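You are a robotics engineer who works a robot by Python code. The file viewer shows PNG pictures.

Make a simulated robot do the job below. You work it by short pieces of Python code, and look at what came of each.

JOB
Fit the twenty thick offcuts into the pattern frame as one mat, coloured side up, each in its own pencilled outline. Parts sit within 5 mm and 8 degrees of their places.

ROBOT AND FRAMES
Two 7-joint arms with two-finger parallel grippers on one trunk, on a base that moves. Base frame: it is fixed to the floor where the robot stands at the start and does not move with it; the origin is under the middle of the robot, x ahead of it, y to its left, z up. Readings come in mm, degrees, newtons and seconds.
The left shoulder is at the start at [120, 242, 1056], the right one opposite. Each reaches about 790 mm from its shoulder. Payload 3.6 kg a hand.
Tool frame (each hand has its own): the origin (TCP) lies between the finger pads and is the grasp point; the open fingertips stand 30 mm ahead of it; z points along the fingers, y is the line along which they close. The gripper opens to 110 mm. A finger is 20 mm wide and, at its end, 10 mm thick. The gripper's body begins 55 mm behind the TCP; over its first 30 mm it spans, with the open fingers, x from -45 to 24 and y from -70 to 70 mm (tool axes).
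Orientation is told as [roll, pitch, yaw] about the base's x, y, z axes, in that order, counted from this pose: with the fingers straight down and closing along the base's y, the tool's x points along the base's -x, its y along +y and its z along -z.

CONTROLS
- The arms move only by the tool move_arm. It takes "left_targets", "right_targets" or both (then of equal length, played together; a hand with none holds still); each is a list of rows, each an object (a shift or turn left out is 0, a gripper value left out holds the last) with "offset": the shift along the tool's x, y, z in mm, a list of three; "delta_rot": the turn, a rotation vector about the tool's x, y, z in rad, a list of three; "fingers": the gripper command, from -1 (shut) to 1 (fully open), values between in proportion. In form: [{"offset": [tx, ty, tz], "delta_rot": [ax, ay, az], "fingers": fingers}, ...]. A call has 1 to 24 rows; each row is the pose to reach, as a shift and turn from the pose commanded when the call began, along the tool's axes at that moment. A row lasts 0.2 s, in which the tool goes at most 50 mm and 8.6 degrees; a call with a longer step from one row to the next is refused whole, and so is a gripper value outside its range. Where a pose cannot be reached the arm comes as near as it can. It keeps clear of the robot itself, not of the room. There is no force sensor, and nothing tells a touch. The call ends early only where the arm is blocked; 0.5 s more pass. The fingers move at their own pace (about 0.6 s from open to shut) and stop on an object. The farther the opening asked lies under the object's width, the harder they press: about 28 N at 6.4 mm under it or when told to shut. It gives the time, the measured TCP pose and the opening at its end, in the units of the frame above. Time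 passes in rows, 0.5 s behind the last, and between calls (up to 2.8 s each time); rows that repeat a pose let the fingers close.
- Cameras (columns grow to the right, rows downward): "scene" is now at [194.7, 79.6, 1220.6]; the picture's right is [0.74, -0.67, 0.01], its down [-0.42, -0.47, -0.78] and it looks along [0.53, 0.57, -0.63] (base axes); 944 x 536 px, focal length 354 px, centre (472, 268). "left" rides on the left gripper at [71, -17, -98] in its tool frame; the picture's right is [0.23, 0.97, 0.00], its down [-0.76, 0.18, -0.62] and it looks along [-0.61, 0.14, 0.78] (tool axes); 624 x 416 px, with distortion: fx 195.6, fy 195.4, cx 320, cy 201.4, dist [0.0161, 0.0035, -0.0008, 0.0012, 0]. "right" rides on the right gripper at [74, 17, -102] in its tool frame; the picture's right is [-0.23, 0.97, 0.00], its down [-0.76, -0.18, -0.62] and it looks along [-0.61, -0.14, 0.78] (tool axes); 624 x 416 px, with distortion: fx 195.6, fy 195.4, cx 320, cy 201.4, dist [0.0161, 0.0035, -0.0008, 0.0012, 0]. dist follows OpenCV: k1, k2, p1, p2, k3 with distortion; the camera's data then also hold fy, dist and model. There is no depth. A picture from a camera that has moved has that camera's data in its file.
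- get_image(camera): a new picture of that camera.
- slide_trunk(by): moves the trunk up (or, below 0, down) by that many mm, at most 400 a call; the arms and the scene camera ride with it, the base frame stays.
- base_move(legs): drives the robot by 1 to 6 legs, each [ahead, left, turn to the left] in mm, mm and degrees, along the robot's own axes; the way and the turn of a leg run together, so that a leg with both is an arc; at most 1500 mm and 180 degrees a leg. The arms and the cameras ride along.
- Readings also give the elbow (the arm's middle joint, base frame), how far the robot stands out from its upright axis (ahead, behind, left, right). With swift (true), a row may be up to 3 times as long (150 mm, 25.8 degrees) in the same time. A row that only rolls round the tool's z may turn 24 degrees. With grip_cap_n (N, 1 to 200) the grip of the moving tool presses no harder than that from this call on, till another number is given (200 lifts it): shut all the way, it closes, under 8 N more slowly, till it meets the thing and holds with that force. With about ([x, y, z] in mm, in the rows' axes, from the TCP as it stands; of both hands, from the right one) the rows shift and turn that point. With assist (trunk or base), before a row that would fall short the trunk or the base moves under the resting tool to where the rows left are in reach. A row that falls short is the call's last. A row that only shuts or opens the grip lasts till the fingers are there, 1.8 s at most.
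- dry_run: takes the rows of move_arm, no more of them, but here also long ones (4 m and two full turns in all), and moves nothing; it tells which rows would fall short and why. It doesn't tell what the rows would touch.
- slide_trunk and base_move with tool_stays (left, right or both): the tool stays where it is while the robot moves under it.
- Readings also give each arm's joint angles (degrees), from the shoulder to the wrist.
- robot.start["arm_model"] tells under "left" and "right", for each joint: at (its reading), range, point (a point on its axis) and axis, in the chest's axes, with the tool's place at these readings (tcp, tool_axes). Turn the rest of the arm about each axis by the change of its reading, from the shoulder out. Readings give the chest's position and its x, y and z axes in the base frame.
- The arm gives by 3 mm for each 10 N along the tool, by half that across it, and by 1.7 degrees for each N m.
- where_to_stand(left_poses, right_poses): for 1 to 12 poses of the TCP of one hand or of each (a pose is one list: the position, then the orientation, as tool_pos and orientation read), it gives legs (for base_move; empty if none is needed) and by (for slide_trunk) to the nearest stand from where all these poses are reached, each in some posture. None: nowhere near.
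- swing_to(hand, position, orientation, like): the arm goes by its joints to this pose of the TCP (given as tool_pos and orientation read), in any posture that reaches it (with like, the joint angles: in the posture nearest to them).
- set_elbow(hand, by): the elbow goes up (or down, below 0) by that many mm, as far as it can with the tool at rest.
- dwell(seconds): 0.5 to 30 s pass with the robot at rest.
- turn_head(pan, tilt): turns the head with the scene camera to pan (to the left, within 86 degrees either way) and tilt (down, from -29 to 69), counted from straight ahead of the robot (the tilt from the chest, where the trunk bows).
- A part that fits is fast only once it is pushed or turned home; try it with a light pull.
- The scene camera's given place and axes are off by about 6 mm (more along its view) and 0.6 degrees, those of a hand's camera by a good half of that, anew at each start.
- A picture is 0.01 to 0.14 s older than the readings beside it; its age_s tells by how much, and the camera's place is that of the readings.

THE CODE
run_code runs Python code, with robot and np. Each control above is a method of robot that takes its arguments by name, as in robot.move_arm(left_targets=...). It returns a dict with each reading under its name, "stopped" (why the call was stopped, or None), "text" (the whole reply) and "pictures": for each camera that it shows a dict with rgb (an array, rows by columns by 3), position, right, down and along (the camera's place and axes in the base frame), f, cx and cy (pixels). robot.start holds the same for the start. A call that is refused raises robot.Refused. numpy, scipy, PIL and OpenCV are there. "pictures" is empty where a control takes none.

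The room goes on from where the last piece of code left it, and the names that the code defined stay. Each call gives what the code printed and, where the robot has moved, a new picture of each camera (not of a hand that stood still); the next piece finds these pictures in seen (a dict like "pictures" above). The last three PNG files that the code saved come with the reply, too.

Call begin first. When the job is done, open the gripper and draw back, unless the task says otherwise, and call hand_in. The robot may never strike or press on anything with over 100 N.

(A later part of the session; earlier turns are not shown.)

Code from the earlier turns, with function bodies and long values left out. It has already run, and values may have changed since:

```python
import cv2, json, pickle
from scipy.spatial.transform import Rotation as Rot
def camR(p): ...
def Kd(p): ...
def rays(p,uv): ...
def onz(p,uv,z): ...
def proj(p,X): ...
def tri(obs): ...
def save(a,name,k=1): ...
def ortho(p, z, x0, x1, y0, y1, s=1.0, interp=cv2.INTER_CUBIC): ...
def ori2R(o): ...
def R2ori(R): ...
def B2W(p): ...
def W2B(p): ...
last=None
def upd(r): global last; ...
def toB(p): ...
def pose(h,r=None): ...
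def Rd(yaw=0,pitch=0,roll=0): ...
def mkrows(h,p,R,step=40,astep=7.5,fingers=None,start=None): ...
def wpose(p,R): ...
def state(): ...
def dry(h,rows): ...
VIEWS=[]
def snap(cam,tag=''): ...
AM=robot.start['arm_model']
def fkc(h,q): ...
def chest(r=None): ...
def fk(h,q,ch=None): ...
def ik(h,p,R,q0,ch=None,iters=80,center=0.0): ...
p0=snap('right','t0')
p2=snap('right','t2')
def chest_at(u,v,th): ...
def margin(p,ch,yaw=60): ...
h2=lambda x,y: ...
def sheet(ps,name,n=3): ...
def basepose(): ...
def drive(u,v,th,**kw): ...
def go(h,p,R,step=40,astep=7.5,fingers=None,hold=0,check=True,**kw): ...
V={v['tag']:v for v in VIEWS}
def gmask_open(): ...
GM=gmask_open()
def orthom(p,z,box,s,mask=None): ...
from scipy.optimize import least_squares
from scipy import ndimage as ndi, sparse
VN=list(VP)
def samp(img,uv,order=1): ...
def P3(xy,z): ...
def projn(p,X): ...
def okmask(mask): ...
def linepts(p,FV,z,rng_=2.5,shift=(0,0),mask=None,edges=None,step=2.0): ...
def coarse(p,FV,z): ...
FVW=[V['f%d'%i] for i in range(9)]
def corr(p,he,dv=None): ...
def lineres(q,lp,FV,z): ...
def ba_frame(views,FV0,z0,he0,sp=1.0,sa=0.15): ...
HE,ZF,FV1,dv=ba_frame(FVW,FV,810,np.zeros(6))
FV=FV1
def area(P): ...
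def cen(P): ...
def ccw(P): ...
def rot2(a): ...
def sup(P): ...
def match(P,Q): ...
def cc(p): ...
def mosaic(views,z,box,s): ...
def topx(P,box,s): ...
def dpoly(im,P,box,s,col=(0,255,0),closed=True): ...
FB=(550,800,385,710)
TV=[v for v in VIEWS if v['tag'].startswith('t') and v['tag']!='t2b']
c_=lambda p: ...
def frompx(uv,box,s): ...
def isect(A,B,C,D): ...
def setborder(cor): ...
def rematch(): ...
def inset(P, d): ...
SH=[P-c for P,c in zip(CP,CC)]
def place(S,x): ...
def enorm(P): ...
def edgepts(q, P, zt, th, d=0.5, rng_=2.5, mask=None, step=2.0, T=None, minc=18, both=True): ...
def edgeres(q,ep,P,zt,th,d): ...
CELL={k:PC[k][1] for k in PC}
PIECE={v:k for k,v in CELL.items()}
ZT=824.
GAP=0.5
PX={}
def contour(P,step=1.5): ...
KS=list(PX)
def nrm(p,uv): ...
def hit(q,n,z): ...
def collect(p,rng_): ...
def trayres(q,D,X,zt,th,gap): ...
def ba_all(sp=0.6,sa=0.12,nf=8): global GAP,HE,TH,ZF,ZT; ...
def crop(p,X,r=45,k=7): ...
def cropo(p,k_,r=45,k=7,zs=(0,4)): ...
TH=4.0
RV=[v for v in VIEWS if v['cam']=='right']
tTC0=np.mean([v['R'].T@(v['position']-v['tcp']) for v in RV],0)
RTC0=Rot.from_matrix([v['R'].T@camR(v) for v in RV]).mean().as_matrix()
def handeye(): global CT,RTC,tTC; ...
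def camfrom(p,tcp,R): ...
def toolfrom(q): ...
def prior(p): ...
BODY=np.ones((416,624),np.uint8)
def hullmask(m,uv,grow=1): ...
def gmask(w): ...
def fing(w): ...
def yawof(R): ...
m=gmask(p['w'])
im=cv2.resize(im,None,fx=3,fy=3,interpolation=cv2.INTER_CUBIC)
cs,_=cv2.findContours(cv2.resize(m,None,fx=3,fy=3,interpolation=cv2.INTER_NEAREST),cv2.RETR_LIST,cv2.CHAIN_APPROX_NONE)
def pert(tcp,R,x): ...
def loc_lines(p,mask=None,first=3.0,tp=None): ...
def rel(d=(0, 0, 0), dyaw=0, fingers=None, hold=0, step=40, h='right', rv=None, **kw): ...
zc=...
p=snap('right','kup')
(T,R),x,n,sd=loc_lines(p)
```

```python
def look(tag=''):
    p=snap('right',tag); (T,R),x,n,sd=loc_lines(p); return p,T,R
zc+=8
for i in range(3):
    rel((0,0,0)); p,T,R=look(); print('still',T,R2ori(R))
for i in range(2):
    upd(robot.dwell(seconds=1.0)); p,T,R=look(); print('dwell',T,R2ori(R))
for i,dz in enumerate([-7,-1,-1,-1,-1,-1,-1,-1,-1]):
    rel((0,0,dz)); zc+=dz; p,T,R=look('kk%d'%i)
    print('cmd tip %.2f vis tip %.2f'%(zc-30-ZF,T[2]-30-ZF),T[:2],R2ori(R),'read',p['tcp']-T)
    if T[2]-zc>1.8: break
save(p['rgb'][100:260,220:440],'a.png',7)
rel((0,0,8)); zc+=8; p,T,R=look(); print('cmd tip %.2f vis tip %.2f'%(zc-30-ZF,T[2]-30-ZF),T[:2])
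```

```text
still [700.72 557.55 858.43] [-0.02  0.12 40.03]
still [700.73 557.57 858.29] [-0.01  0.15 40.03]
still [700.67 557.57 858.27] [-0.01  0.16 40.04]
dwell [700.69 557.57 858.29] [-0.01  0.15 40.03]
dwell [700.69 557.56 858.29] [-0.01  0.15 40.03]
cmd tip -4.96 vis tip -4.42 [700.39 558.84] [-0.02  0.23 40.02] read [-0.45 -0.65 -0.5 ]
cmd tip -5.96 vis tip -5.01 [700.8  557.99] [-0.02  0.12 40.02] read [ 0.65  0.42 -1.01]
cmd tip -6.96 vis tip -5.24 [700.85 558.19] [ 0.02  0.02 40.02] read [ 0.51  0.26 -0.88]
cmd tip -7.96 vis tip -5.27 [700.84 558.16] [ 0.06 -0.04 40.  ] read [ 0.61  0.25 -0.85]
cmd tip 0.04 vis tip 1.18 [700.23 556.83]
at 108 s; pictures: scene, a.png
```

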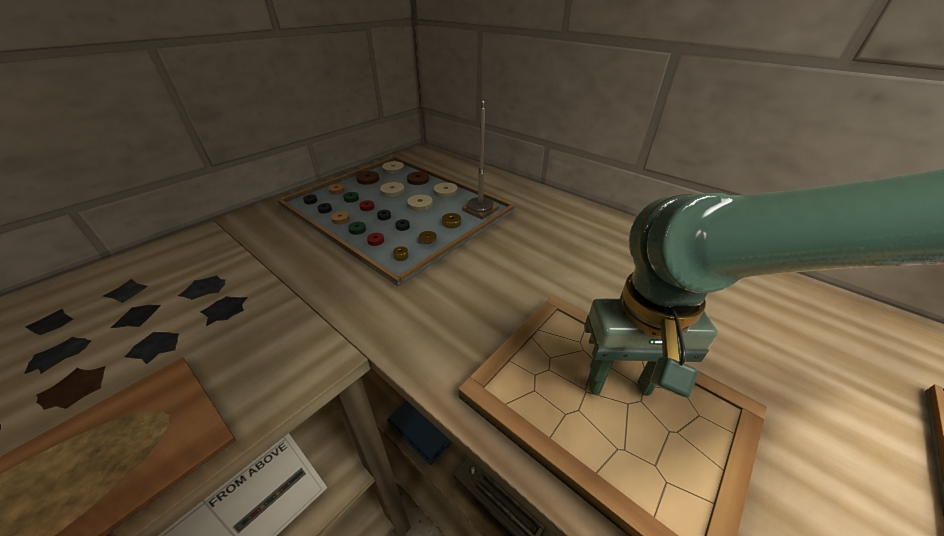

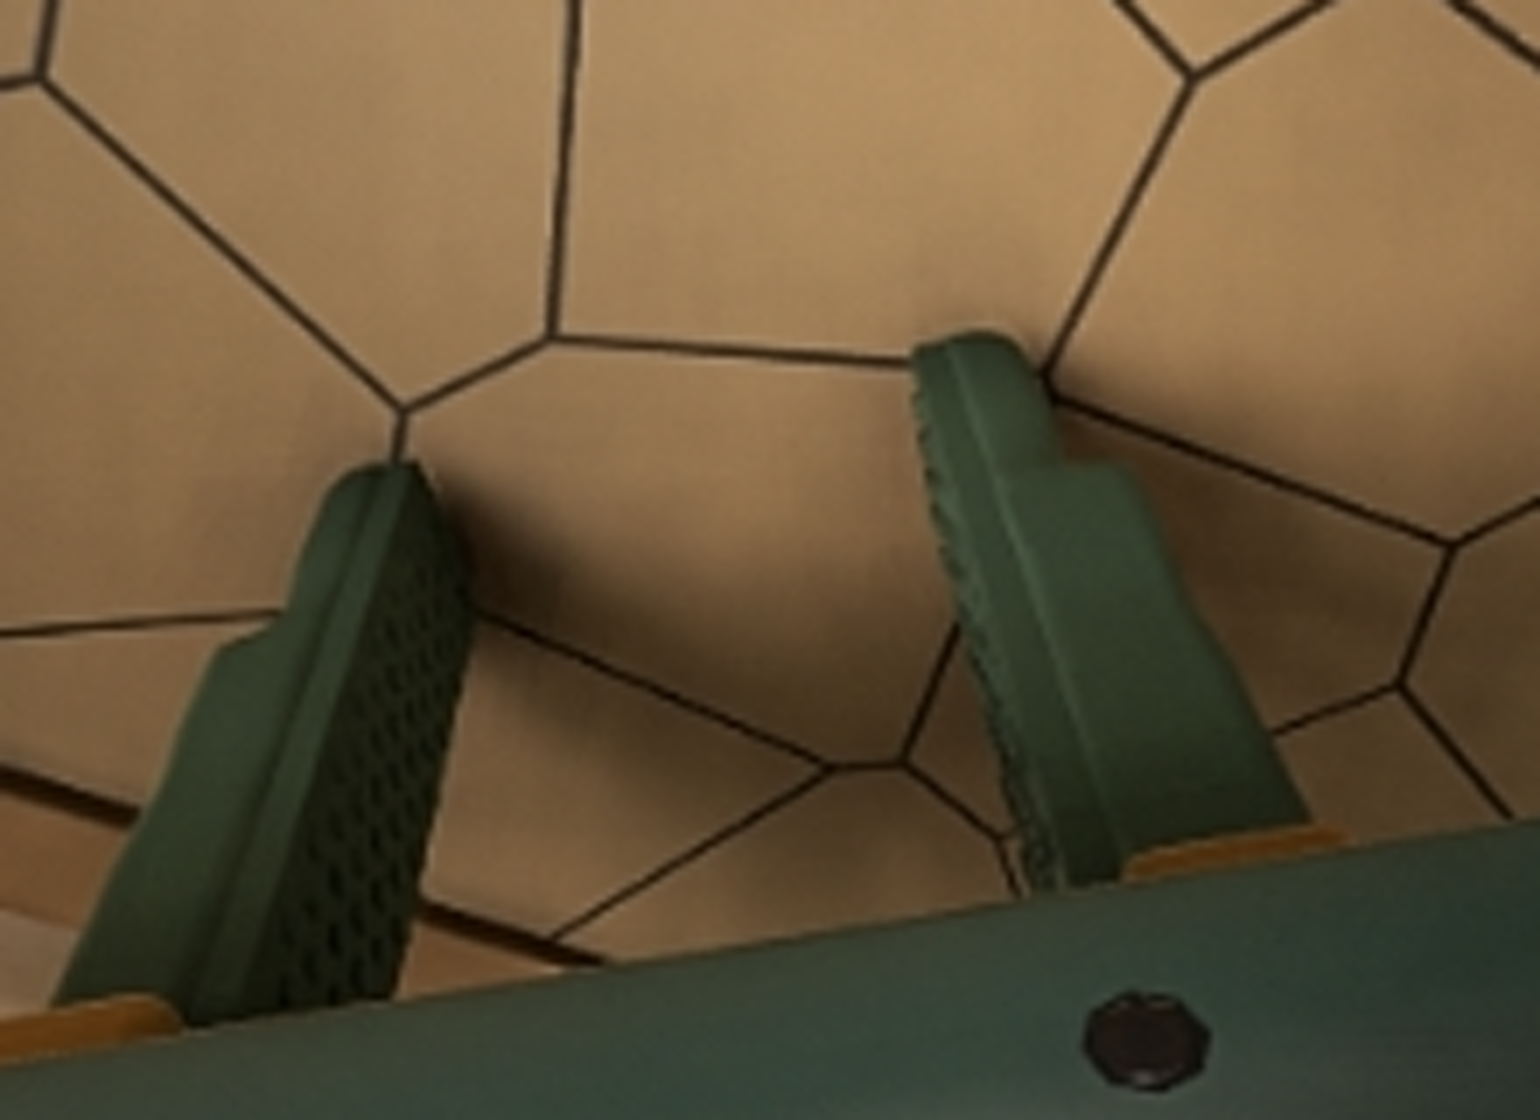

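```python
HE[:3]+=RTC0.T@np.array([0,0,5.2]); ZF-=5.2; ZT-=5.2; handeye(); print(HE,tTC,ZF,ZT)
def goy(p,yaw,**kw):
    # move with a chosen, unwrapped yaw (bench axes)
    global YAW
    p=np.array(p,float); p0,R0_=pose('right'); y0=YAW+((yawof(R0_)-YAW+180)%360-180)
    n=int(np.ceil(abs(yaw-y0)/150+1e-6))
    for i in range(1,n+1):
        YAW=y0+(yaw-y0)*i/n; r=go('right',p0+(p-p0)*i/n,Rd(YAW),**kw)
    return r
YAW=40.
LOW=[]
rel((0,0,20))
for i,(P,yaw) in enumerate([([680,500],0),([760,480],0),([770,630],10),([680,630],20),([720,670],90),([650,660],90),([720,550],90),([640,500],110),([600,600],170),([680,620],170),([600,490],180),([690,490],200)]):
    goy(P+[ZF+30+22],yaw); p=snap('right','low%d'%i); T,x,n,sd=loc_lines(p); LOW.append(p); print(i,x,n,round(sd,2),last['right_joint angles'])
sheet([v['rgb'][:260] for v in LOW],'a.png')
```

```text
[ 2.01  0.09  6.25 -0.27  0.12  0.2 ] [ 69.73  18.48 -97.59] 820.6199149318495 818.3776367753586
0 [-0.38  0.15  0.61  0.03 -0.    0.07] 456 0.08 [139.5, 48.6, -127.6, 130.4, 122.5, -80.1, 136.9]
1 [ 0.12 -0.37  0.79  0.04 -0.07  0.04] 270 0.05 [136.7, 57.9, -125.4, 120.1, 125.5, -89.2, 122.8]
2 [-0.9  -0.21  0.23 -0.01  0.11  0.02] 318 0.06 [125.9, 31.7, -116.9, 91.9, 132.6, -87.9, 110.8]
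3 [0.36 0.27 0.37 0.08 0.06 0.1 ] 503 0.09 [127.7, 27.9, -115.4, 106.0, 128.6, -84.2, 117.2]
4 [ 0.13  0.02  0.83  0.05 -0.03 -0.05] 219 0.06 [114.6, 26.0, -100.4, 90.4, 128.6, -100.4, 44.8]
5 [ 0.61  0.37  1.39  0.02  0.05 -0.09] 283 0.07 [117.4, 24.5, -101.8, 103.2, 127.3, -96.9, 57.8]
6 [-0.61  0.32  1.1   0.2   0.07 -0.03] 351 0.1 [117.6, 47.4, -102.9, 115.7, 125.5, -99.1, 48.7]
7 [-0.21  0.42  0.4  -0.01  0.07 -0.06] 312 0.1 [119.0, 51.5, -101.4, 136.3, 125.2, -100.1, 45.5]
8 [-0.27 -0.35  1.24  0.06 -0.02 -0.1 ] 242 0.06 [109.4, 29.8, -92.0, 121.5, 126.2, -106.9, -3.1]
9 [-0.83 -0.6   0.74  0.02  0.12 -0.01] 430 0.08 [107.3, 34.4, -89.6, 108.6, 126.6, -110.2, -18.8]
10 [ 0.15  0.22  0.69 -0.   -0.03 -0.11] 338 0.07 [110.2, 48.0, -91.2, 143.2, 127.0, -107.9, -9.4]
11 [-0.34 -0.03  0.15 -0.08 -0.01 -0.01] 495 0.1 [103.5, 58.1, -85.3, 130.6, 128.1, -113.7, -48.8]
at 124 s; pictures: scene, right, a.png
```

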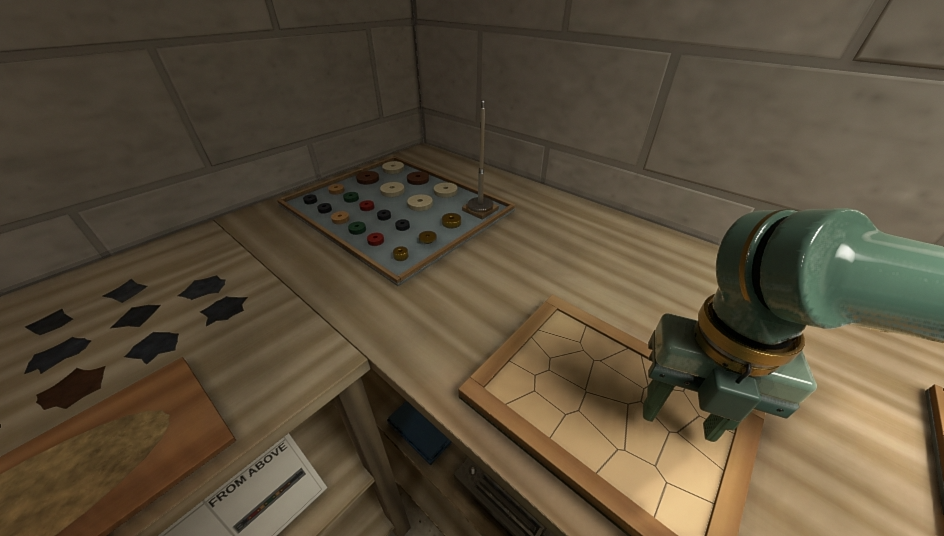

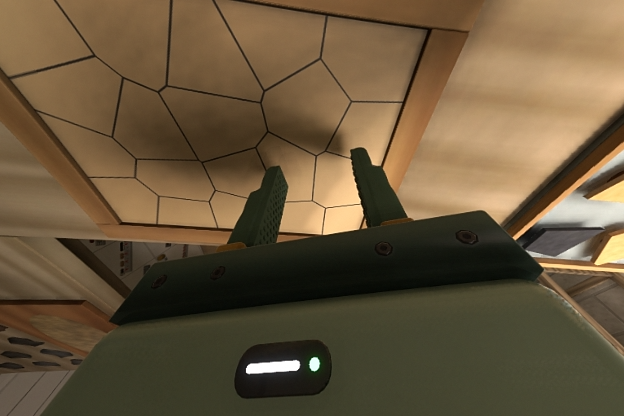

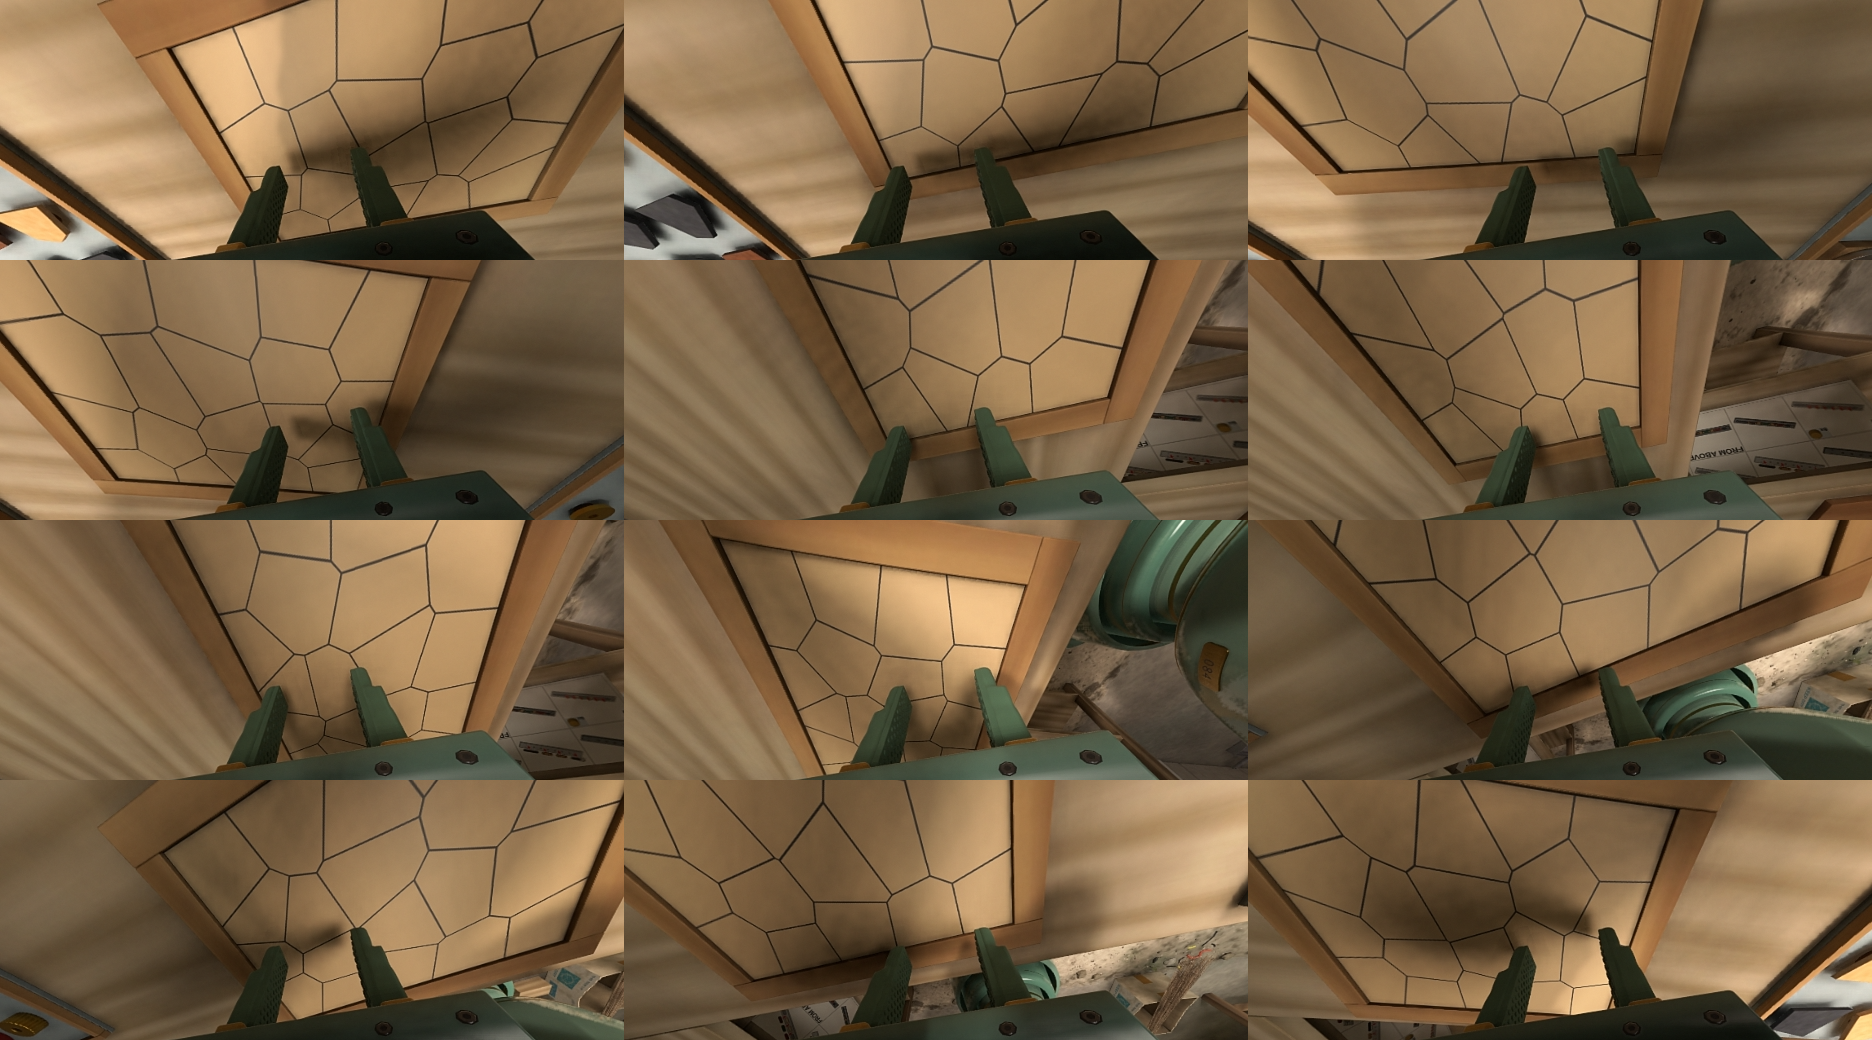

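```python
V={v['tag']:v for v in VIEWS}
for p in FVW: loc_lines(p,mask=GM)
AV=FVW+LOW+[V['k0'],V['kk2']]
def gn(f,x,nd,it=6,S=None):
    from scipy.optimize._numdiff import approx_derivative, group_columns
    grp=group_columns(S) if S is not None else None
    for i in range(it):
        r=f(x); J=approx_derivative(f,x,method='2-point',abs_step=1e-4,sparsity=(S,grp) if S is not None else None); w=1/(1+r**2); w[nd:]=1
        J=sparse.csr_matrix(J); Jw=J.multiply(w[:,None]).tocsr(); x=x-np.linalg.solve((Jw.T@J).toarray()+1e-6*np.eye(len(x)),Jw.T@r)
    return x
PR=[prior(p) for p in AV]; FV0=FV.copy(); n=len(AV); nv=FV.size
def camx(p,T,he):
    q=dict(p); q['position']=T[0]+T[1]@(tTC+he[:3]); q['right'],q['down'],q['along']=(T[1]@Rot.from_rotvec(np.radians(he[3:6])).as_matrix()@RTC).T; return q
def f(x):
    he,zf,F,d=x[:6],x[6],x[7:7+nv].reshape(-1,2),x[7+nv:].reshape(n,6)
    r=[lineres(camx(p,pert(*PR[i],d[i]),he),p['lp'],F,zf)/0.3 for i,p in enumerate(AV)]
    touch=(PR[-1][0][2]+d[-1,2]-30-zf+0.04)/0.02
    return np.concatenate(r+[(d/[.4,.4,.4,.08,.08,.08]).ravel(),he/[2,2,4,1,1,1],(F-FV0).ravel()/3,[touch]])
x0=np.r_[np.zeros(6),ZF,FV.ravel(),np.zeros(6*n)]; nd=sum(len(p['lp']) for p in AV)
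x=gn(f,x0,nd,4)
he,zf,F,d=x[:6],x[6],x[7:7+nv].reshape(-1,2),x[7+nv:].reshape(n,6)
print(he,zf,d.std(0),np.abs(F-FV0).max(), (F-F[18:].mean(0))[18:].std(0)/(FV0-FV0[18:].mean(0))[18:].std(0)*100, f(x)[:nd].std()*.3)
tTC=tTC+he[:3]; RTC=Rot.from_rotvec(np.radians(he[3:6])).as_matrix()@RTC
HE=np.r_[RTC0.T@(tTC-tTC0),Rot.from_matrix(RTC0.T@RTC).as_rotvec(degrees=True)]; handeye(); ZF=zf; FV[:]=F
for i,p in enumerate(AV): p['T']=pert(*PR[i],d[i])
print(HE,tTC,ZF)
# averaged profiles across each rim, on the floor plane
import PIL.ImageDraw as ID
cor=FV[[VN.index(k) for k in ('TL','TR','BR','BL')]]
rows=[]
for s in range(4):
    A,B=cor[s],cor[(s+1)%4]; e=(B-A)/np.linalg.norm(B-A); nn=np.array([e[1],-e[0]]); nn*=np.sign(nn@(A-cor.mean(0)))
    for p in LOW+FVW:
        q=camfrom(p,*p['T']); m=okmask(gmask(p['w'])); ss=np.arange(-5,8,.1); ts=np.arange(8,np.linalg.norm(B-A)-8,1.)
        uv=projn(q,P3(A+ts[:,None,None]*e+ss[None,:,None]*nn,ZF)); ok=(samp(m,uv,0)>0).all(1)&(np.linalg.norm(A+ts[:,None]*e-q['position'][:2],axis=1)<130)
        if ok.sum()<30: continue
        I=samp(p['rgb'].astype(np.float32).mean(2),uv[ok]).mean(0); j=I.argmin(); lo=I[j]
        a=np.interp((I[:12].mean()+lo)/2,I[:j+1][::-1][:max(2,np.argmax(I[:j+1][::-1]>I[:12].mean()*.9)+1)],ss[:j+1][::-1][:max(2,np.argmax(I[:j+1][::-1]>I[:12].mean()*.9)+1)])
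        g=np.gradient(I); b=ss[j+np.argmax(g[j:])]; a=ss[np.argmin(g[:j])]
        tn=(A-q['position'][:2])@nn/(q['position'][2]-ZF)
        rows.append((s,tn,a,b)); print(s,p['tag'],'tan %.2f in %.2f out %.2f'%(tn,a,b),int(I[5]),int(lo),int(I[-5]))
```

```text
[ 0.05  0.11 -0.46 -0.02 -0.04 -0.04] 820.07045053581 [0.41 0.3  0.39 0.04 0.04 0.07] 0.45795324674679705 [100.4  100.38] 0.0851983932834832
[ 2.11  0.32  5.85 -0.3   0.16  0.19] [ 69.78  18.59 -98.06] 820.07045053581
0 low1 tan 0.56 in -0.40 out 2.60 48 11 54
0 low2 tan 0.49 in -0.40 out 2.10 81 16 58
0 low4 tan 0.46 in -0.50 out 1.90 78 15 66
0 low6 tan 0.48 in -0.20 out 2.40 85 16 71
0 low9 tan 0.17 in -0.70 out 0.80 78 10 69
0 f3 tan 0.33 in -0.30 out 1.70 101 22 74
0 f4 tan 0.33 in -0.40 out 1.50 94 20 70
0 f5 tan 0.38 in -0.30 out 1.80 80 16 66
1 low0 tan 0.57 in -0.40 out 2.50 163 20 134
1 low1 tan 0.43 in -0.60 out 1.70 138 16 115
1 low7 tan -0.04 in -0.70 out 0.10 152 53 126
1 low10 tan 0.25 in -0.50 out 1.20 153 20 119
1 low11 tan 0.42 in -0.50 out 1.70 122 15 101
1 f0 tan 0.37 in -0.70 out 1.40 136 22 122
1 f1 tan 0.40 in -0.40 out 1.80 154 26 129
1 f3 tan 0.40 in -0.50 out 1.60 141 20 119
1 f6 tan 0.08 in -0.80 out 0.30 125 25 109
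1 f7 tan 0.51 in -0.40 out 2.30 141 21 107
1 f8 tan 0.62 in -0.40 out 2.60 172 24 133
2 low0 tan 0.12 in -0.50 out 0.20 182 44 117
2 low4 tan 0.73 in -0.10 out 3.50 136 21 93
2 low5 tan 0.26 in -0.10 out 1.70 130 26 92
2 low6 tan 0.73 in -0.20 out 3.20 150 26 88
2 low7 tan 0.35 in -0.30 out 1.40 184 58 122
2 low8 tan 0.47 in -0.40 out 2.00 102 16 57
2 low10 tan 0.48 in -0.50 out 1.60 86 28 53
2 f0 tan 0.18 in -0.20 out 1.10 131 33 88
2 f5 tan 0.58 in -0.00 out 2.80 133 23 86
2 f6 tan 0.25 in -0.30 out 1.10 165 54 108
2 f7 tan 0.52 in -0.30 out 2.10 116 23 75
2 f8 tan 0.24 in -0.50 out 1.10 167 38 100
3 low2 tan 0.33 in 0.20 out 2.10 114 42 81
3 low3 tan 0.40 in -0.00 out 2.00 105 35 69
3 low4 tan 0.55 in -0.10 out 2.50 108 42 75
3 low5 tan 0.62 in -0.10 out 2.80 100 38 66
3 low8 tan 0.77 in -0.00 out 3.40 77 26 53
3 low9 tan 0.64 in 0.20 out 3.30 69 25 51
3 f2 tan 0.30 in -0.00 out 1.80 96 35 63
3 f4 tan 0.29 in 0.20 out 2.00 115 49 81
at 124 s; pictures: none, as the robot has not moved
```

```python
def offs(cor,o):
    L=[]
    for s in range(4):
        A,B=cor[s],cor[(s+1)%4]; e=(B-A)/np.linalg.norm(B-A); nn=np.array([e[1],-e[0]]); nn*=np.sign(nn@(A-cor.mean(0)))
        L.append((A+o[s]*nn,B+o[s]*nn))
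    return np.array([isect(*L[s-1],*L[s]) for s in range(4)])
c2=offs(cor,[.15,.1,.2,.55]); cm=c2.mean(0)
ang=np.mean([np.degrees(np.arctan2(*(d[::-1])))-o for d,o in ((c2[0]-c2[1],90),(c2[3]-c2[2],90),(c2[0]-c2[3],0),(c2[1]-c2[2],0))]); print(ang,cm,np.linalg.norm(c2-np.roll(c2,1,0),axis=1))
cor=np.array([[90.05,125.1],[90.05,-125.1],[-90.05,-125.1],[-90.05,125.1]])@rot2(ang).T+cm; print(cor-c2)
CP=setborder(cor); CC=[cen(P) for P in CP]; SH=[P-c for P,c in zip(CP,CC)]
def collect(p,q,rng_,mask=None,keys=None):
    D=[np.zeros((0,10))]
    for ki,k in enumerate(KS):
        if keys is not None and k not in keys: continue
        if np.linalg.norm(PX[k][:2]-q['position'][:2])>220: continue
        S=SH[CELL[k]]; ep=edgepts(q,place(S,PX[k]),ZT,TH,GAP,rng_,both=False,mask=mask)
        if len(ep):
            E,N,L=enorm(S); i=ep[:,0].astype(int)
            D.append(np.c_[np.full(len(ep),ki),i,nrm(q,ep[:,1:3]),ep[:,3:5],N[i],(S[i]*N[i]).sum(1)])
    p['D']=np.concatenate(D)
PRT=[prior(p) for p in TV]; n=len(TV); d=np.zeros((n,6)); ZT=818.0
for rg in (2.5,1.5):
    for i,p in enumerate(TV): collect(p,camfrom(p,*pert(*PRT[i],d[i])),rg)
    def parts(x):
        zt,gap,X,d=x[0],x[1],x[2:62].reshape(-1,3),x[62:].reshape(n,6)
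        return [trayres(camfrom(p,*pert(*PRT[i],d[i])),p['D'],X,zt,TH,gap)*p['D'][:,5]/0.3 for i,p in enumerate(TV)]+[(d/[.4,.4,.4,.08,.08,.08]).ravel()]
    x=gn(lambda x:np.concatenate(parts(x)),np.r_[ZT,GAP,np.array([PX[k] for k in KS]).ravel(),d.ravel()],sum(len(p['D']) for p in TV),4)
    ZT,GAP,X,d=x[0],x[1],x[2:62].reshape(-1,3),x[62:].reshape(n,6)
    for k,xx in zip(KS,X): PX[k]=xx
    print(ZT,GAP,d.std(0),np.median(np.abs(np.concatenate(parts(x)[:-1])))*.3)
Dall=np.concatenate([p['D'] for p in TV]); rall=np.concatenate([trayres(camfrom(p,*pert(*PRT[i],d[i])),p['D'],X,ZT,TH,0) for i,p in enumerate(TV)])
def isborder(ci):
    P=CP[ci]; E,N,L=enorm(P); mid=(P+np.roll(P,-1,0))/2; z=np.abs((mid-cm)@rot2(ang))
    return (z[:,0]>90)|(z[:,1]>125)
for ki,k in enumerate(KS):
    b=isborder(CELL[k]); o=[]
    for e in range(len(b)):
        s=(Dall[:,0]==ki)&(Dall[:,1]==e); o.append(('B' if b[e] else '')+('%.2f'%-np.median(rall[s]) if s.sum()>5 else '-'))
    print(k,CELL[k],PX[k],o)
```

```text
0.42522883624246566 [682.92 559.47] [180.15 250.26 179.96 250.46]
[[-0.   -0.01]
 [ 0.05  0.05]
 [-0.1   0.11]
 [ 0.05 -0.15]]
818.028088245868 0.5303545594175343 [0.45 0.46 0.43 0.05 0.06 0.04] 0.09623530145883004
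818.0441295692588 0.5319293033377728 [0.45 0.46 0.43 0.06 0.06 0.04] 0.0934689378945593
A0 11 [932.42 199.84 125.42] ['-', '0.50', '0.67', '0.47', '-', '0.53', '-']
A1 3 [933.31 118.65 131.63] ['0.62', '0.50', 'B0.59', '0.58']
A2 15 [933.96  37.68  76.93] ['B0.39', '0.55', '0.52', '0.49', 'B-']
A3 5 [934.88 -43.52 165.71] ['0.59', '0.52', '-', '-', 'B0.31']
B0 16 [851.35 199.1  185.06] ['B0.48', '0.55', '0.29', '-']
B1 12 [852.38 117.96   2.26] ['0.69', '-', '0.59', '0.61', '0.60']
B2 4 [853.    36.99 350.11] ['0.43', '0.22', 'B0.59', 'B0.43', '0.74']
B3 17 [853.71 -44.17 169.61] ['B0.52', '0.47', '0.28', '0.60', '0.41']
C0 6 [770.4  198.3    2.74] ['0.51', '0.56', '0.53', '0.51', '0.54']
C1 8 [771.18 117.15 163.97] ['0.51', '0.51', '0.53', '0.54', '0.49', '0.51', '-']
C2 18 [771.96  36.13 158.93] ['B0.59', '0.53', '0.64', '0.61', '0.62', '0.52']
C3 14 [772.7  -44.91  44.38] ['0.61', '0.49', 'B0.58', '0.50', '-', '0.46']
D0 10 [689.44 197.46  88.7 ] ['-', '0.53', '0.57', '0.52', 'B0.54']
D1 13 [690.12 116.42 101.17] ['0.44', '0.50', '0.49', '0.45', '0.44']
D2 9 [690.92  35.31  35.56] ['0.56', 'B0.63', '0.55', '0.68']
D3 19 [691.87 -45.79  68.61] ['B0.56', 'B0.53', '0.68', '0.44']
E0 0 [608.19 196.86 169.01] ['0.55', '0.52', 'B0.64', 'B-']
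E1 7 [609.1  115.47 125.92] ['-', '0.54', '0.59', '0.56', '0.55', '0.44', '0.67']
E2 2 [609.96  34.48 353.73] ['0.43', '0.47', '0.46', 'B0.56', '0.43']
E3 1 [610.93 -46.73 164.31] ['0.59', '0.63', '0.45', '1.01', 'B0.62', '0.54']
at 124 s; pictures: none, as the robot has not moved
```

```python
GAP=0.53
PS=[inset(S,GAP) for S in SH]
def clip(Q,n,c):
    s=Q@n-c; N=[]
    for i in range(len(Q)):
        j=(i+1)%len(Q)
        if s[i]<=0: N.append(Q[i])
        if s[i]*s[j]<0: N.append(Q[i]+(Q[j]-Q[i])*s[i]/(s[i]-s[j]))
    return np.array(N)
def sep(P,Q):
    return max(max(((B@N.T).min(0)-(A*N).sum(1)).max() for A,B,N in ((P,Q,enorm(P)[1]),)),((P@enorm(Q)[1].T).min(0)-(Q*enorm(Q)[1]).sum(1)).max())
def grasps(ci):
    P=PS[ci]; E,N,L=enorm(P); out=[]
    for i in range(len(P)):
        if L[i]<12: continue
        e,n=E[i],N[i]; Q=np.c_[P@e,P@n]; a,b=Q[i,0],Q[(i+1)%len(P),0]; top=Q[i,1]; best=None
        for s in np.arange(-20,20.1,1):
            lo,hi=max(a,s-10),min(b,s+10)
            if hi-lo<10: continue
            C=clip(clip(Q,np.array([1.,0]),s+10),np.array([-1.,0]),-(s-10)); j=C[:,1].argmin(); t,bot=C[j]
            # slope of the edges at the far contact
            if abs(abs(t-s)-10)<1e-6:
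                C2=clip(clip(Q,np.array([1.,0]),s+11),np.array([-1.,0]),-(s-11)); sl=np.degrees(np.arctan(bot-C2[:,1].min()))
                mg=3.0-sl*0.6-max(0,lo-t,t-hi); kind='edge%.0f'%sl
            else: mg=min(t-lo,hi-t,10-abs(t-s)); kind='vert'
            sc_=min(mg,6)-0.25*abs(t if kind=='vert' else s)-0.1*abs(s)
            if best is None or sc_>best['score']: best=dict(score=sc_,mg=mg,kind=kind,t=t,s=s,w=top-bot,c=e*s+n*(top+bot)/2,phi=np.degrees(np.arctan2(n[1],n[0])),edge=i)
        if best: out.append(best)
    return sorted(out,key=lambda g:-g['score'])
def fingerrects(c,phi,w,t=11,hw=10.5):
    n=rot2(phi)@[1,0]; e=np.array([-n[1],n[0]])
    return [ccw([c+s*n*(w/2+a)+e*b for a,b in ((0,-hw),(t,-hw),(t,hw),(0,hw))]) for s in (1,-1)]
INTRAY=set(KS)
def trayclear(k,g,extra=9):
    x=PX[k]; F=fingerrects(place(g['c'][None],x)[0],g['phi']+x[2],g['w']+extra)
    return min([sep(f,place(PS[CELL[o]],PX[o])) for f in F for o in INTRAY if o!=k]+[99])
GR={}
for ci in range(20):
    GR[ci]=grasps(ci); k=PIECE[ci]
    print(ci,k,[(g['kind'],'sc %.1f mg %.1f t %.0f w %.0f phi %.0f clr %.0f'%(g['score'],g['mg'],g['t'],g['w'],g['phi'],trayclear(k,g))) for g in GR[ci][:3]])
im=mosaic(FVW,ZF,FB,5)
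for ci in range(20):
    dpoly(im,PS[ci]+CC[ci],FB,5); g=GR[ci][0]
    for f in fingerrects(g['c']+CC[ci],g['phi'],g['w'],2,10): dpoly(im,f,FB,5,(0,0,255) if ci%2 else (255,0,0))
    cv2.putText(im,str(ci),tuple(topx([CC[ci]],FB,5)[0].astype(int).tolist()),0,1,(0,0,255) if ci%2 else (255,0,0),2)
save(im,'a.png')
# tray rim height
print(tri([(camfrom(p0,*prior(p0)),h2(270,9)),(camfrom(p2,*prior(p2)),h2(854,284))]))
```

```text
0 E0 [('edge0', 'sc 2.6 mg 2.9 t 11 w 56 phi 90 clr 11'), ('vert', 'sc 0.9 mg 6.4 t -16 w 50 phi -161 clr 22'), ('edge5', 'sc -4.8 mg 0.1 t 24 w 53 phi 0 clr 17')]
1 E3 [('vert', 'sc 4.1 mg 6.8 t 6 w 56 phi -113 clr 26'), ('vert', 'sc 4.1 mg 6.8 t -6 w 49 phi 0 clr 11'), ('vert', 'sc 2.2 mg 6.2 t -12 w 60 phi 104 clr 0')]
2 E2 [('vert', 'sc 5.7 mg 8.9 t 1 w 55 phi -59 clr 3'), ('vert', 'sc 4.5 mg 6.8 t 5 w 46 phi 178 clr 13'), ('vert', 'sc 4.0 mg 6.0 t 7 w 55 phi 67 clr 6')]
3 A1 [('vert', 'sc 5.5 mg 8.0 t 2 w 51 phi 121 clr 10'), ('vert', 'sc 3.5 mg 6.8 t 8 w 40 phi 0 clr 15'), ('vert', 'sc 0.9 mg 4.6 t 12 w 60 phi -94 clr 3')]
4 B2 [('vert', 'sc 5.8 mg 9.2 t -1 w 59 phi -90 clr 4'), ('vert', 'sc 3.4 mg 6.8 t 8 w 39 phi 0 clr 16'), ('edge5', 'sc 0.1 mg 0.1 t -10 w 40 phi -175 clr 16')]
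5 A3 [('vert', 'sc 5.4 mg 7.7 t 2 w 41 phi 19 clr 24'), ('vert', 'sc -0.2 mg 4.0 t -14 w 49 phi -123 clr 27'), ('vert', 'sc -4.5 mg -0.3 t 15 w 53 phi 161 clr 12')]
6 C0 [('vert', 'sc 5.9 mg 9.4 t -1 w 52 phi -75 clr 10'), ('vert', 'sc 5.7 mg 9.0 t 1 w 56 phi -174 clr 12'), ('vert', 'sc 5.6 mg 8.6 t 1 w 54 phi 57 clr 9')]
7 E1 [('vert', 'sc 2.7 mg 6.4 t -11 w 64 phi 105 clr 2'), ('edge3', 'sc 1.0 mg 1.0 t 10 w 64 phi -79 clr 7'), ('vert', 'sc 0.6 mg 6.6 t -16 w 52 phi -158 clr 24')]
8 C1 [('vert', 'sc 4.1 mg 6.7 t -6 w 57 phi 158 clr 17'), ('vert', 'sc 4.0 mg 6.1 t -7 w 55 phi -109 clr 9'), ('vert', 'sc 3.8 mg 6.7 t 7 w 56 phi 32 clr 10')]
9 D2 [('vert', 'sc 1.2 mg 6.1 t 15 w 49 phi 169 clr 8'), ('vert', 'sc 0.9 mg 6.5 t -16 w 48 phi -90 clr 16'), ('vert', 'sc 0.3 mg 5.9 t 17 w 49 phi 71 clr 10')]
10 D0 [('vert', 'sc 5.6 mg 8.4 t 2 w 47 phi 90 clr 14'), ('vert', 'sc 2.7 mg 6.5 t 11 w 49 phi -19 clr 10'), ('vert', 'sc -0.0 mg 5.3 t -17 w 52 phi -174 clr 12')]
11 A0 [('vert', 'sc 5.5 mg 7.6 t 2 w 60 phi -121 clr 17'), ('vert', 'sc 4.9 mg 6.8 t -4 w 62 phi 122 clr 19'), ('vert', 'sc 4.7 mg 6.3 t 5 w 62 phi -80 clr 18')]
12 B1 [('vert', 'sc 4.6 mg 5.9 t -5 w 53 phi -71 clr 10'), ('vert', 'sc 4.4 mg 6.5 t 6 w 54 phi 167 clr 0'), ('vert', 'sc 1.5 mg 6.2 t -14 w 59 phi 22 clr 8')]
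13 D1 [('vert', 'sc 4.4 mg 6.4 t -6 w 59 phi -22 clr 7'), ('vert', 'sc 2.7 mg 6.4 t -11 w 44 phi 109 clr 13'), ('vert', 'sc 0.9 mg 3.8 t -10 w 68 phi -169 clr 7')]
14 C3 [('vert', 'sc 4.4 mg 6.2 t 6 w 57 phi -11 clr 18'), ('edge1', 'sc 2.6 mg 2.6 t -10 w 55 phi 91 clr 14'), ('edge1', 'sc 2.6 mg 2.6 t 10 w 55 phi -90 clr 14')]
15 A2 [('vert', 'sc 3.4 mg 6.8 t -8 w 57 phi 6 clr -0'), ('vert', 'sc 2.9 mg 6.2 t -10 w 49 phi 90 clr 25'), ('vert', 'sc 1.0 mg 5.6 t 14 w 51 phi -113 clr 22')]
16 B0 [('vert', 'sc 4.4 mg 6.3 t 6 w 56 phi 67 clr 10'), ('edge3', 'sc 1.4 mg 1.4 t -10 w 38 phi -180 clr 12'), ('edge3', 'sc 1.4 mg 1.4 t 10 w 38 phi -2 clr 12')]
17 B3 [('vert', 'sc 3.4 mg 6.7 t 8 w 60 phi -100 clr 5'), ('edge1', 'sc -0.1 mg 1.6 t -15 w 62 phi 91 clr 4'), ('vert', 'sc -0.5 mg 6.3 t -20 w 51 phi -180 clr 1')]
18 C2 [('vert', 'sc 2.0 mg 6.7 t 12 w 48 phi -180 clr 18'), ('vert', 'sc 0.7 mg 6.8 t 16 w 57 phi 80 clr -1'), ('edge10', 'sc -3.1 mg -3.1 t -10 w 47 phi 11 clr 9')]
19 D3 [('vert', 'sc 1.9 mg 6.4 t -13 w 49 phi 15 clr 17'), ('edge2', 'sc 1.9 mg 1.9 t 10 w 40 phi -90 clr 12'), ('edge2', 'sc 1.9 mg 1.9 t -10 w 40 phi 92 clr 11')]
(array([559.98, -90.91, 819.28]), [array([-2.4, -0.9]), array([-1.1, -0.5])])
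at 124 s; pictures: a.png
```

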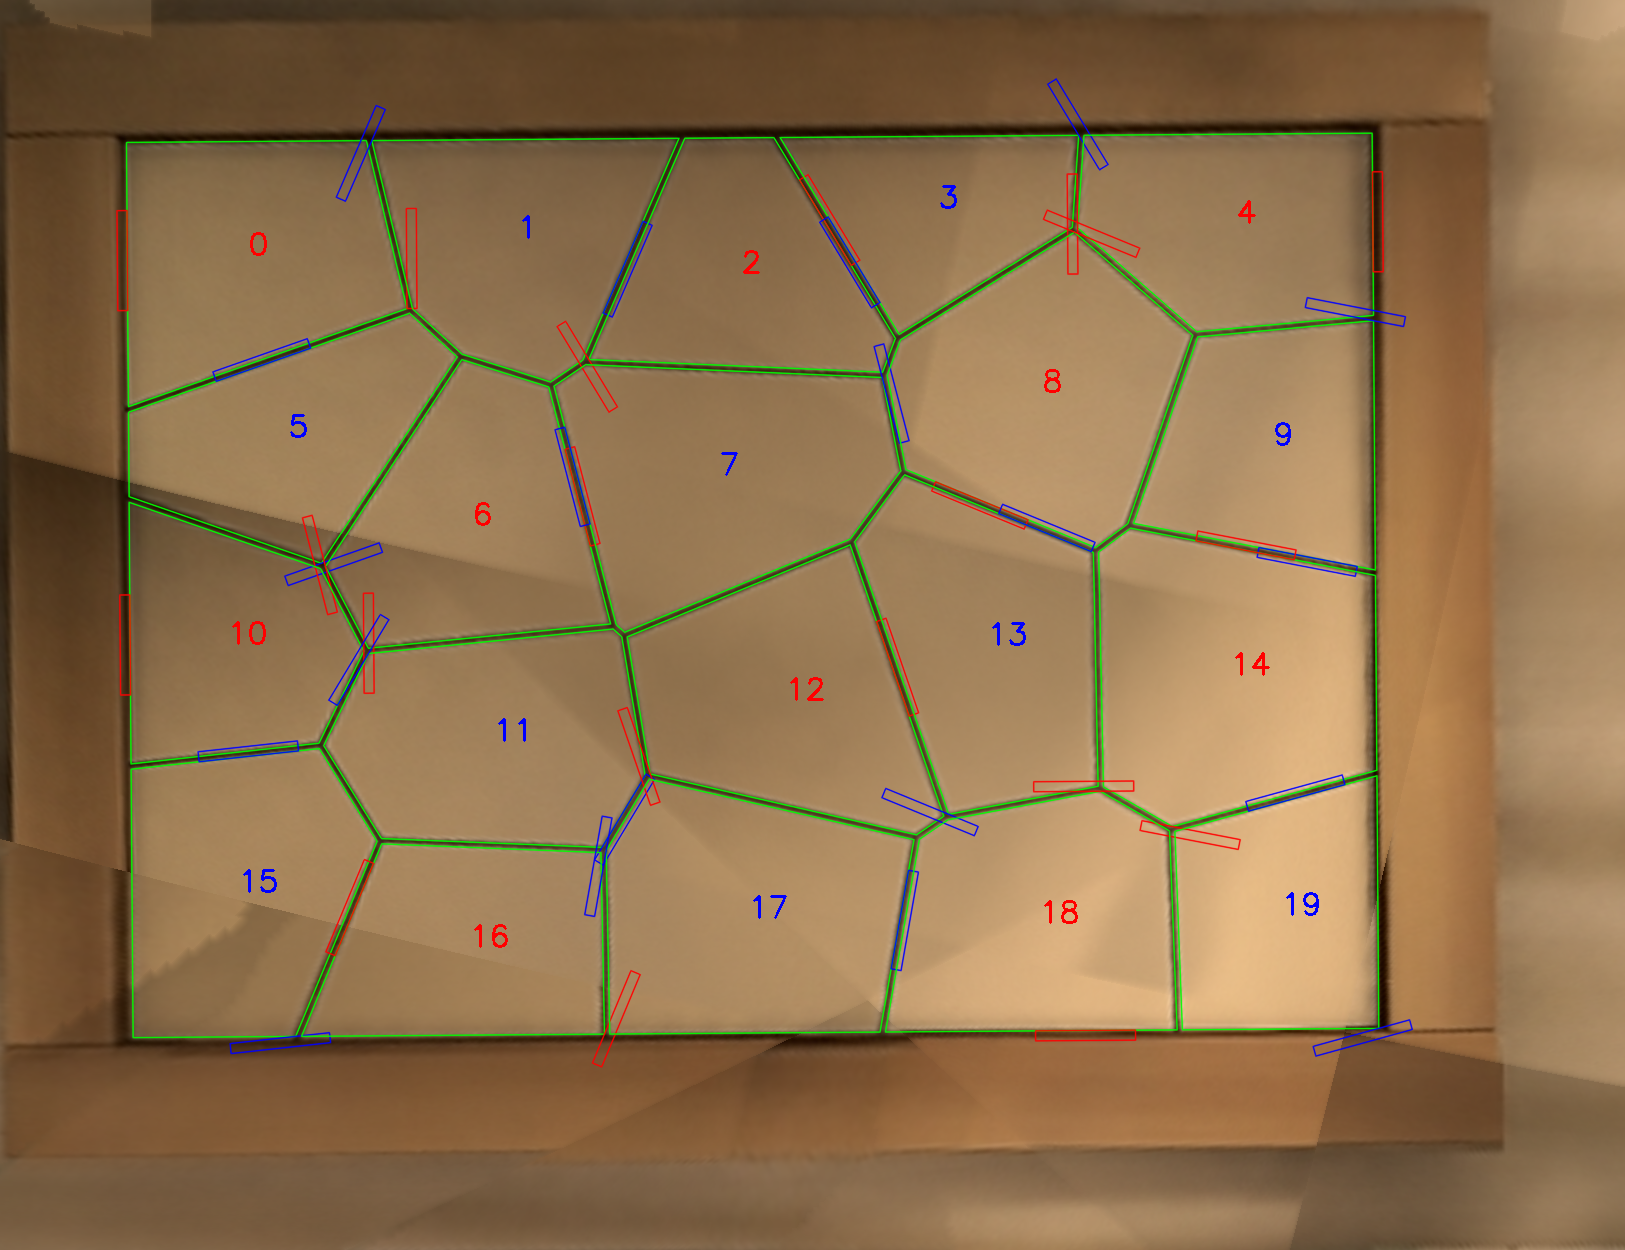

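```python
def grasps(ci):
    P=PS[ci]; E,N,L=enorm(P); out=[]
    for i in range(len(P)):
        if L[i]<12: continue
        e,n=E[i],N[i]; Q=np.c_[P@e,P@n]; a,b=Q[i,0],Q[(i+1)%len(P),0]; top=Q[i,1]; best=None
        def low(x0,x1):
            C=clip(clip(Q,np.array([1.,0]),x1),np.array([-1.,0]),-x0); return C[C[:,1].argmin()] if len(C) else np.array([0,1e3])
        for s in np.arange(-20,20.1,1):
            lo,hi=max(a,s-10),min(b,s+10)
            if hi-lo<10: continue
            t,bot=low(s-10,s+10)
            if abs(abs(t-s)-10)<1e-6:
                sl=np.degrees(np.arctan(max(low(s-10.01,s-9.99)[1]-bot,low(s+9.99,s+10.01)[1]-bot)/20))
                mg=4.0-sl*0.6-max(0,lo-t,t-hi); kind='edge%.0f'%sl
            else: mg=min(t-lo,hi-t,10-abs(t-s)); kind='vert'
            sc_=min(mg,5)*1.3-0.25*abs(t if kind=='vert' else s)-0.1*abs(s)
            if best is None or sc_>best['score']: best=dict(score=sc_,mg=mg,kind=kind,t=t,s=s,w=top-bot,c=e*s+n*(top+bot)/2,phi=np.degrees(np.arctan2(n[1],n[0])),edge=i)
        if best: out.append(best)
    return sorted(out,key=lambda g:-g['score'])
TRC=np.array([772.,76.]); 
def trayclear(k,g,extra=9):
    x=PX[k]; F=fingerrects(place(g['c'][None],x)[0],g['phi']+x[2],g['w']+extra)
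    z=np.abs((np.concatenate(F)-TRC)@rot2(0.6)); rim=min(203-z[:,0].max(),163-z[:,1].max())
    return min([sep(f,place(PS[CELL[o]],PX[o])) for f in F for o in INTRAY if o!=k]+[99]),rim
for ci in range(20):
    GR[ci]=grasps(ci); k=PIECE[ci]
    print(ci,k,[(g['kind'],'sc %.1f mg %.1f t %.0f s %.0f w %.0f phi %.0f clr %.0f rim %.0f'%(g['score'],g['mg'],g['t'],g['s'],g['w'],g['phi'],*trayclear(k,g))) for g in GR[ci][:3]])
def best_stand(P,yaw,ths,vmax=470):
    b=basepose(); best=None; l=np.array(AM['right']['range'])
    for th in ths:
        for u in (100,160,220):
            for v in range(100,vmax+1,40):
                sh=np.array([u,v])+rot2(th)@[125,-253]; dd=np.array(P[:2])-sh; r_=np.linalg.norm(dd); az=np.degrees(np.arctan2(dd[1],dd[0]))-th
                cost=((r_-455)/35)**2+((az-12)/18)**2+(np.hypot(u-b[0],v-b[1])/400)**2+((th-b[2])/50)**2
                if best is None or cost<best[0]: best=(cost,u,v,th,r_,az)
    return best[1:]
def loc_tray(p,mask=None,keys=None,rngs=(4,1.5),off=None):
    tcp,R=prior(p); x=np.zeros(6); mask=gmask(p['w']) if mask is None else mask
    if off is not None: tcp=tcp+off
    X=np.array([PX[k] for k in KS])
    for rg in rngs:
        collect(p,camfrom(p,*pert(tcp,R,x)),rg,mask,INTRAY if keys is None else keys); D=p['D']
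        f=lambda x:np.r_[trayres(camfrom(p,*pert(tcp,R,x)),D,X,ZT,TH,GAP)*D[:,5]/0.3,x/[1,1,.25,.05,.05,.2]]
        x=gn(f,x,len(D),5)
    p['T']=pert(tcp,R,x)
    return p['T'],x,len(D),np.median(np.abs(f(x)[:-6]))*.3
def wrap(a): return (a+180)%360-180
def tool_for(g,x,flip):
    # tool xy and yaw for a piece lying at pose x
    return place(g['c'][None],x)[0], g['phi']+x[2]-90+180*flip
def fit_yaw(y,th):
    return (y-(th-65))%360+(th-65)
def show(p,name,polys=(),box=(200,60,460,250),k=6,q=None):
    im=cv2.resize(p['rgb'][box[1]:box[3],box[0]:box[2]],None,fx=k,fy=k,interpolation=cv2.INTER_CUBIC)
    for uv,col in polys:
        for a in uv: cv2.circle(im,tuple(np.round(((a-box[:2])+.5)*k-.5).astype(int).tolist()),1,col,-1)
    if name: save(im,name)
    return im
ci=0;k=PIECE[ci];g=GR[ci][0]
for flip in (0,1): print(flip,tool_for(g,PX[k],flip),tool_for(g,np.r_[CC[ci],0],flip))
print(best_stand(PX[k],0,(0,10,20,30)), best_stand(CC[0],0,(20,30,40)),best_stand(CC[19],0,(20,30,40)),best_stand(PX['A3'],0,(0,10,20,30)))
```

```text
Traceback (most recent call last):
  File "code31", line 27, in <module>
    GR[ci]=grasps(ci); k=PIECE[ci]
           ~~~~~~^^^^
  File "code31", line 14, in grasps
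    sl=np.degrees(np.arctan(max(low(s-10.01,s-9.99)[1]-bot,low(s+9.99,s+10.01)[1]-bot)/20))
                                ~~~^^^^^^^^^^^^^^^^
  File "code31", line 8, in low
    C=clip(clip(Q,np.array([1.,0]),x1),np.array([-1.,0]),-x0); return C[C[:,1].argmin()] if len(C) else np.array([0,1e3])
  File "code30", line 5, in clip
    s=Q@n-c; N=[]
      ~^~
ValueError: matmul: Input operand 1 has a mismatch in its core dimension 0, with gufunc signature (n?,k),(k,m?)->(n?,m?) (size 2 is different from 0)
at 124 s; pictures: none, as the robot has not moved
```

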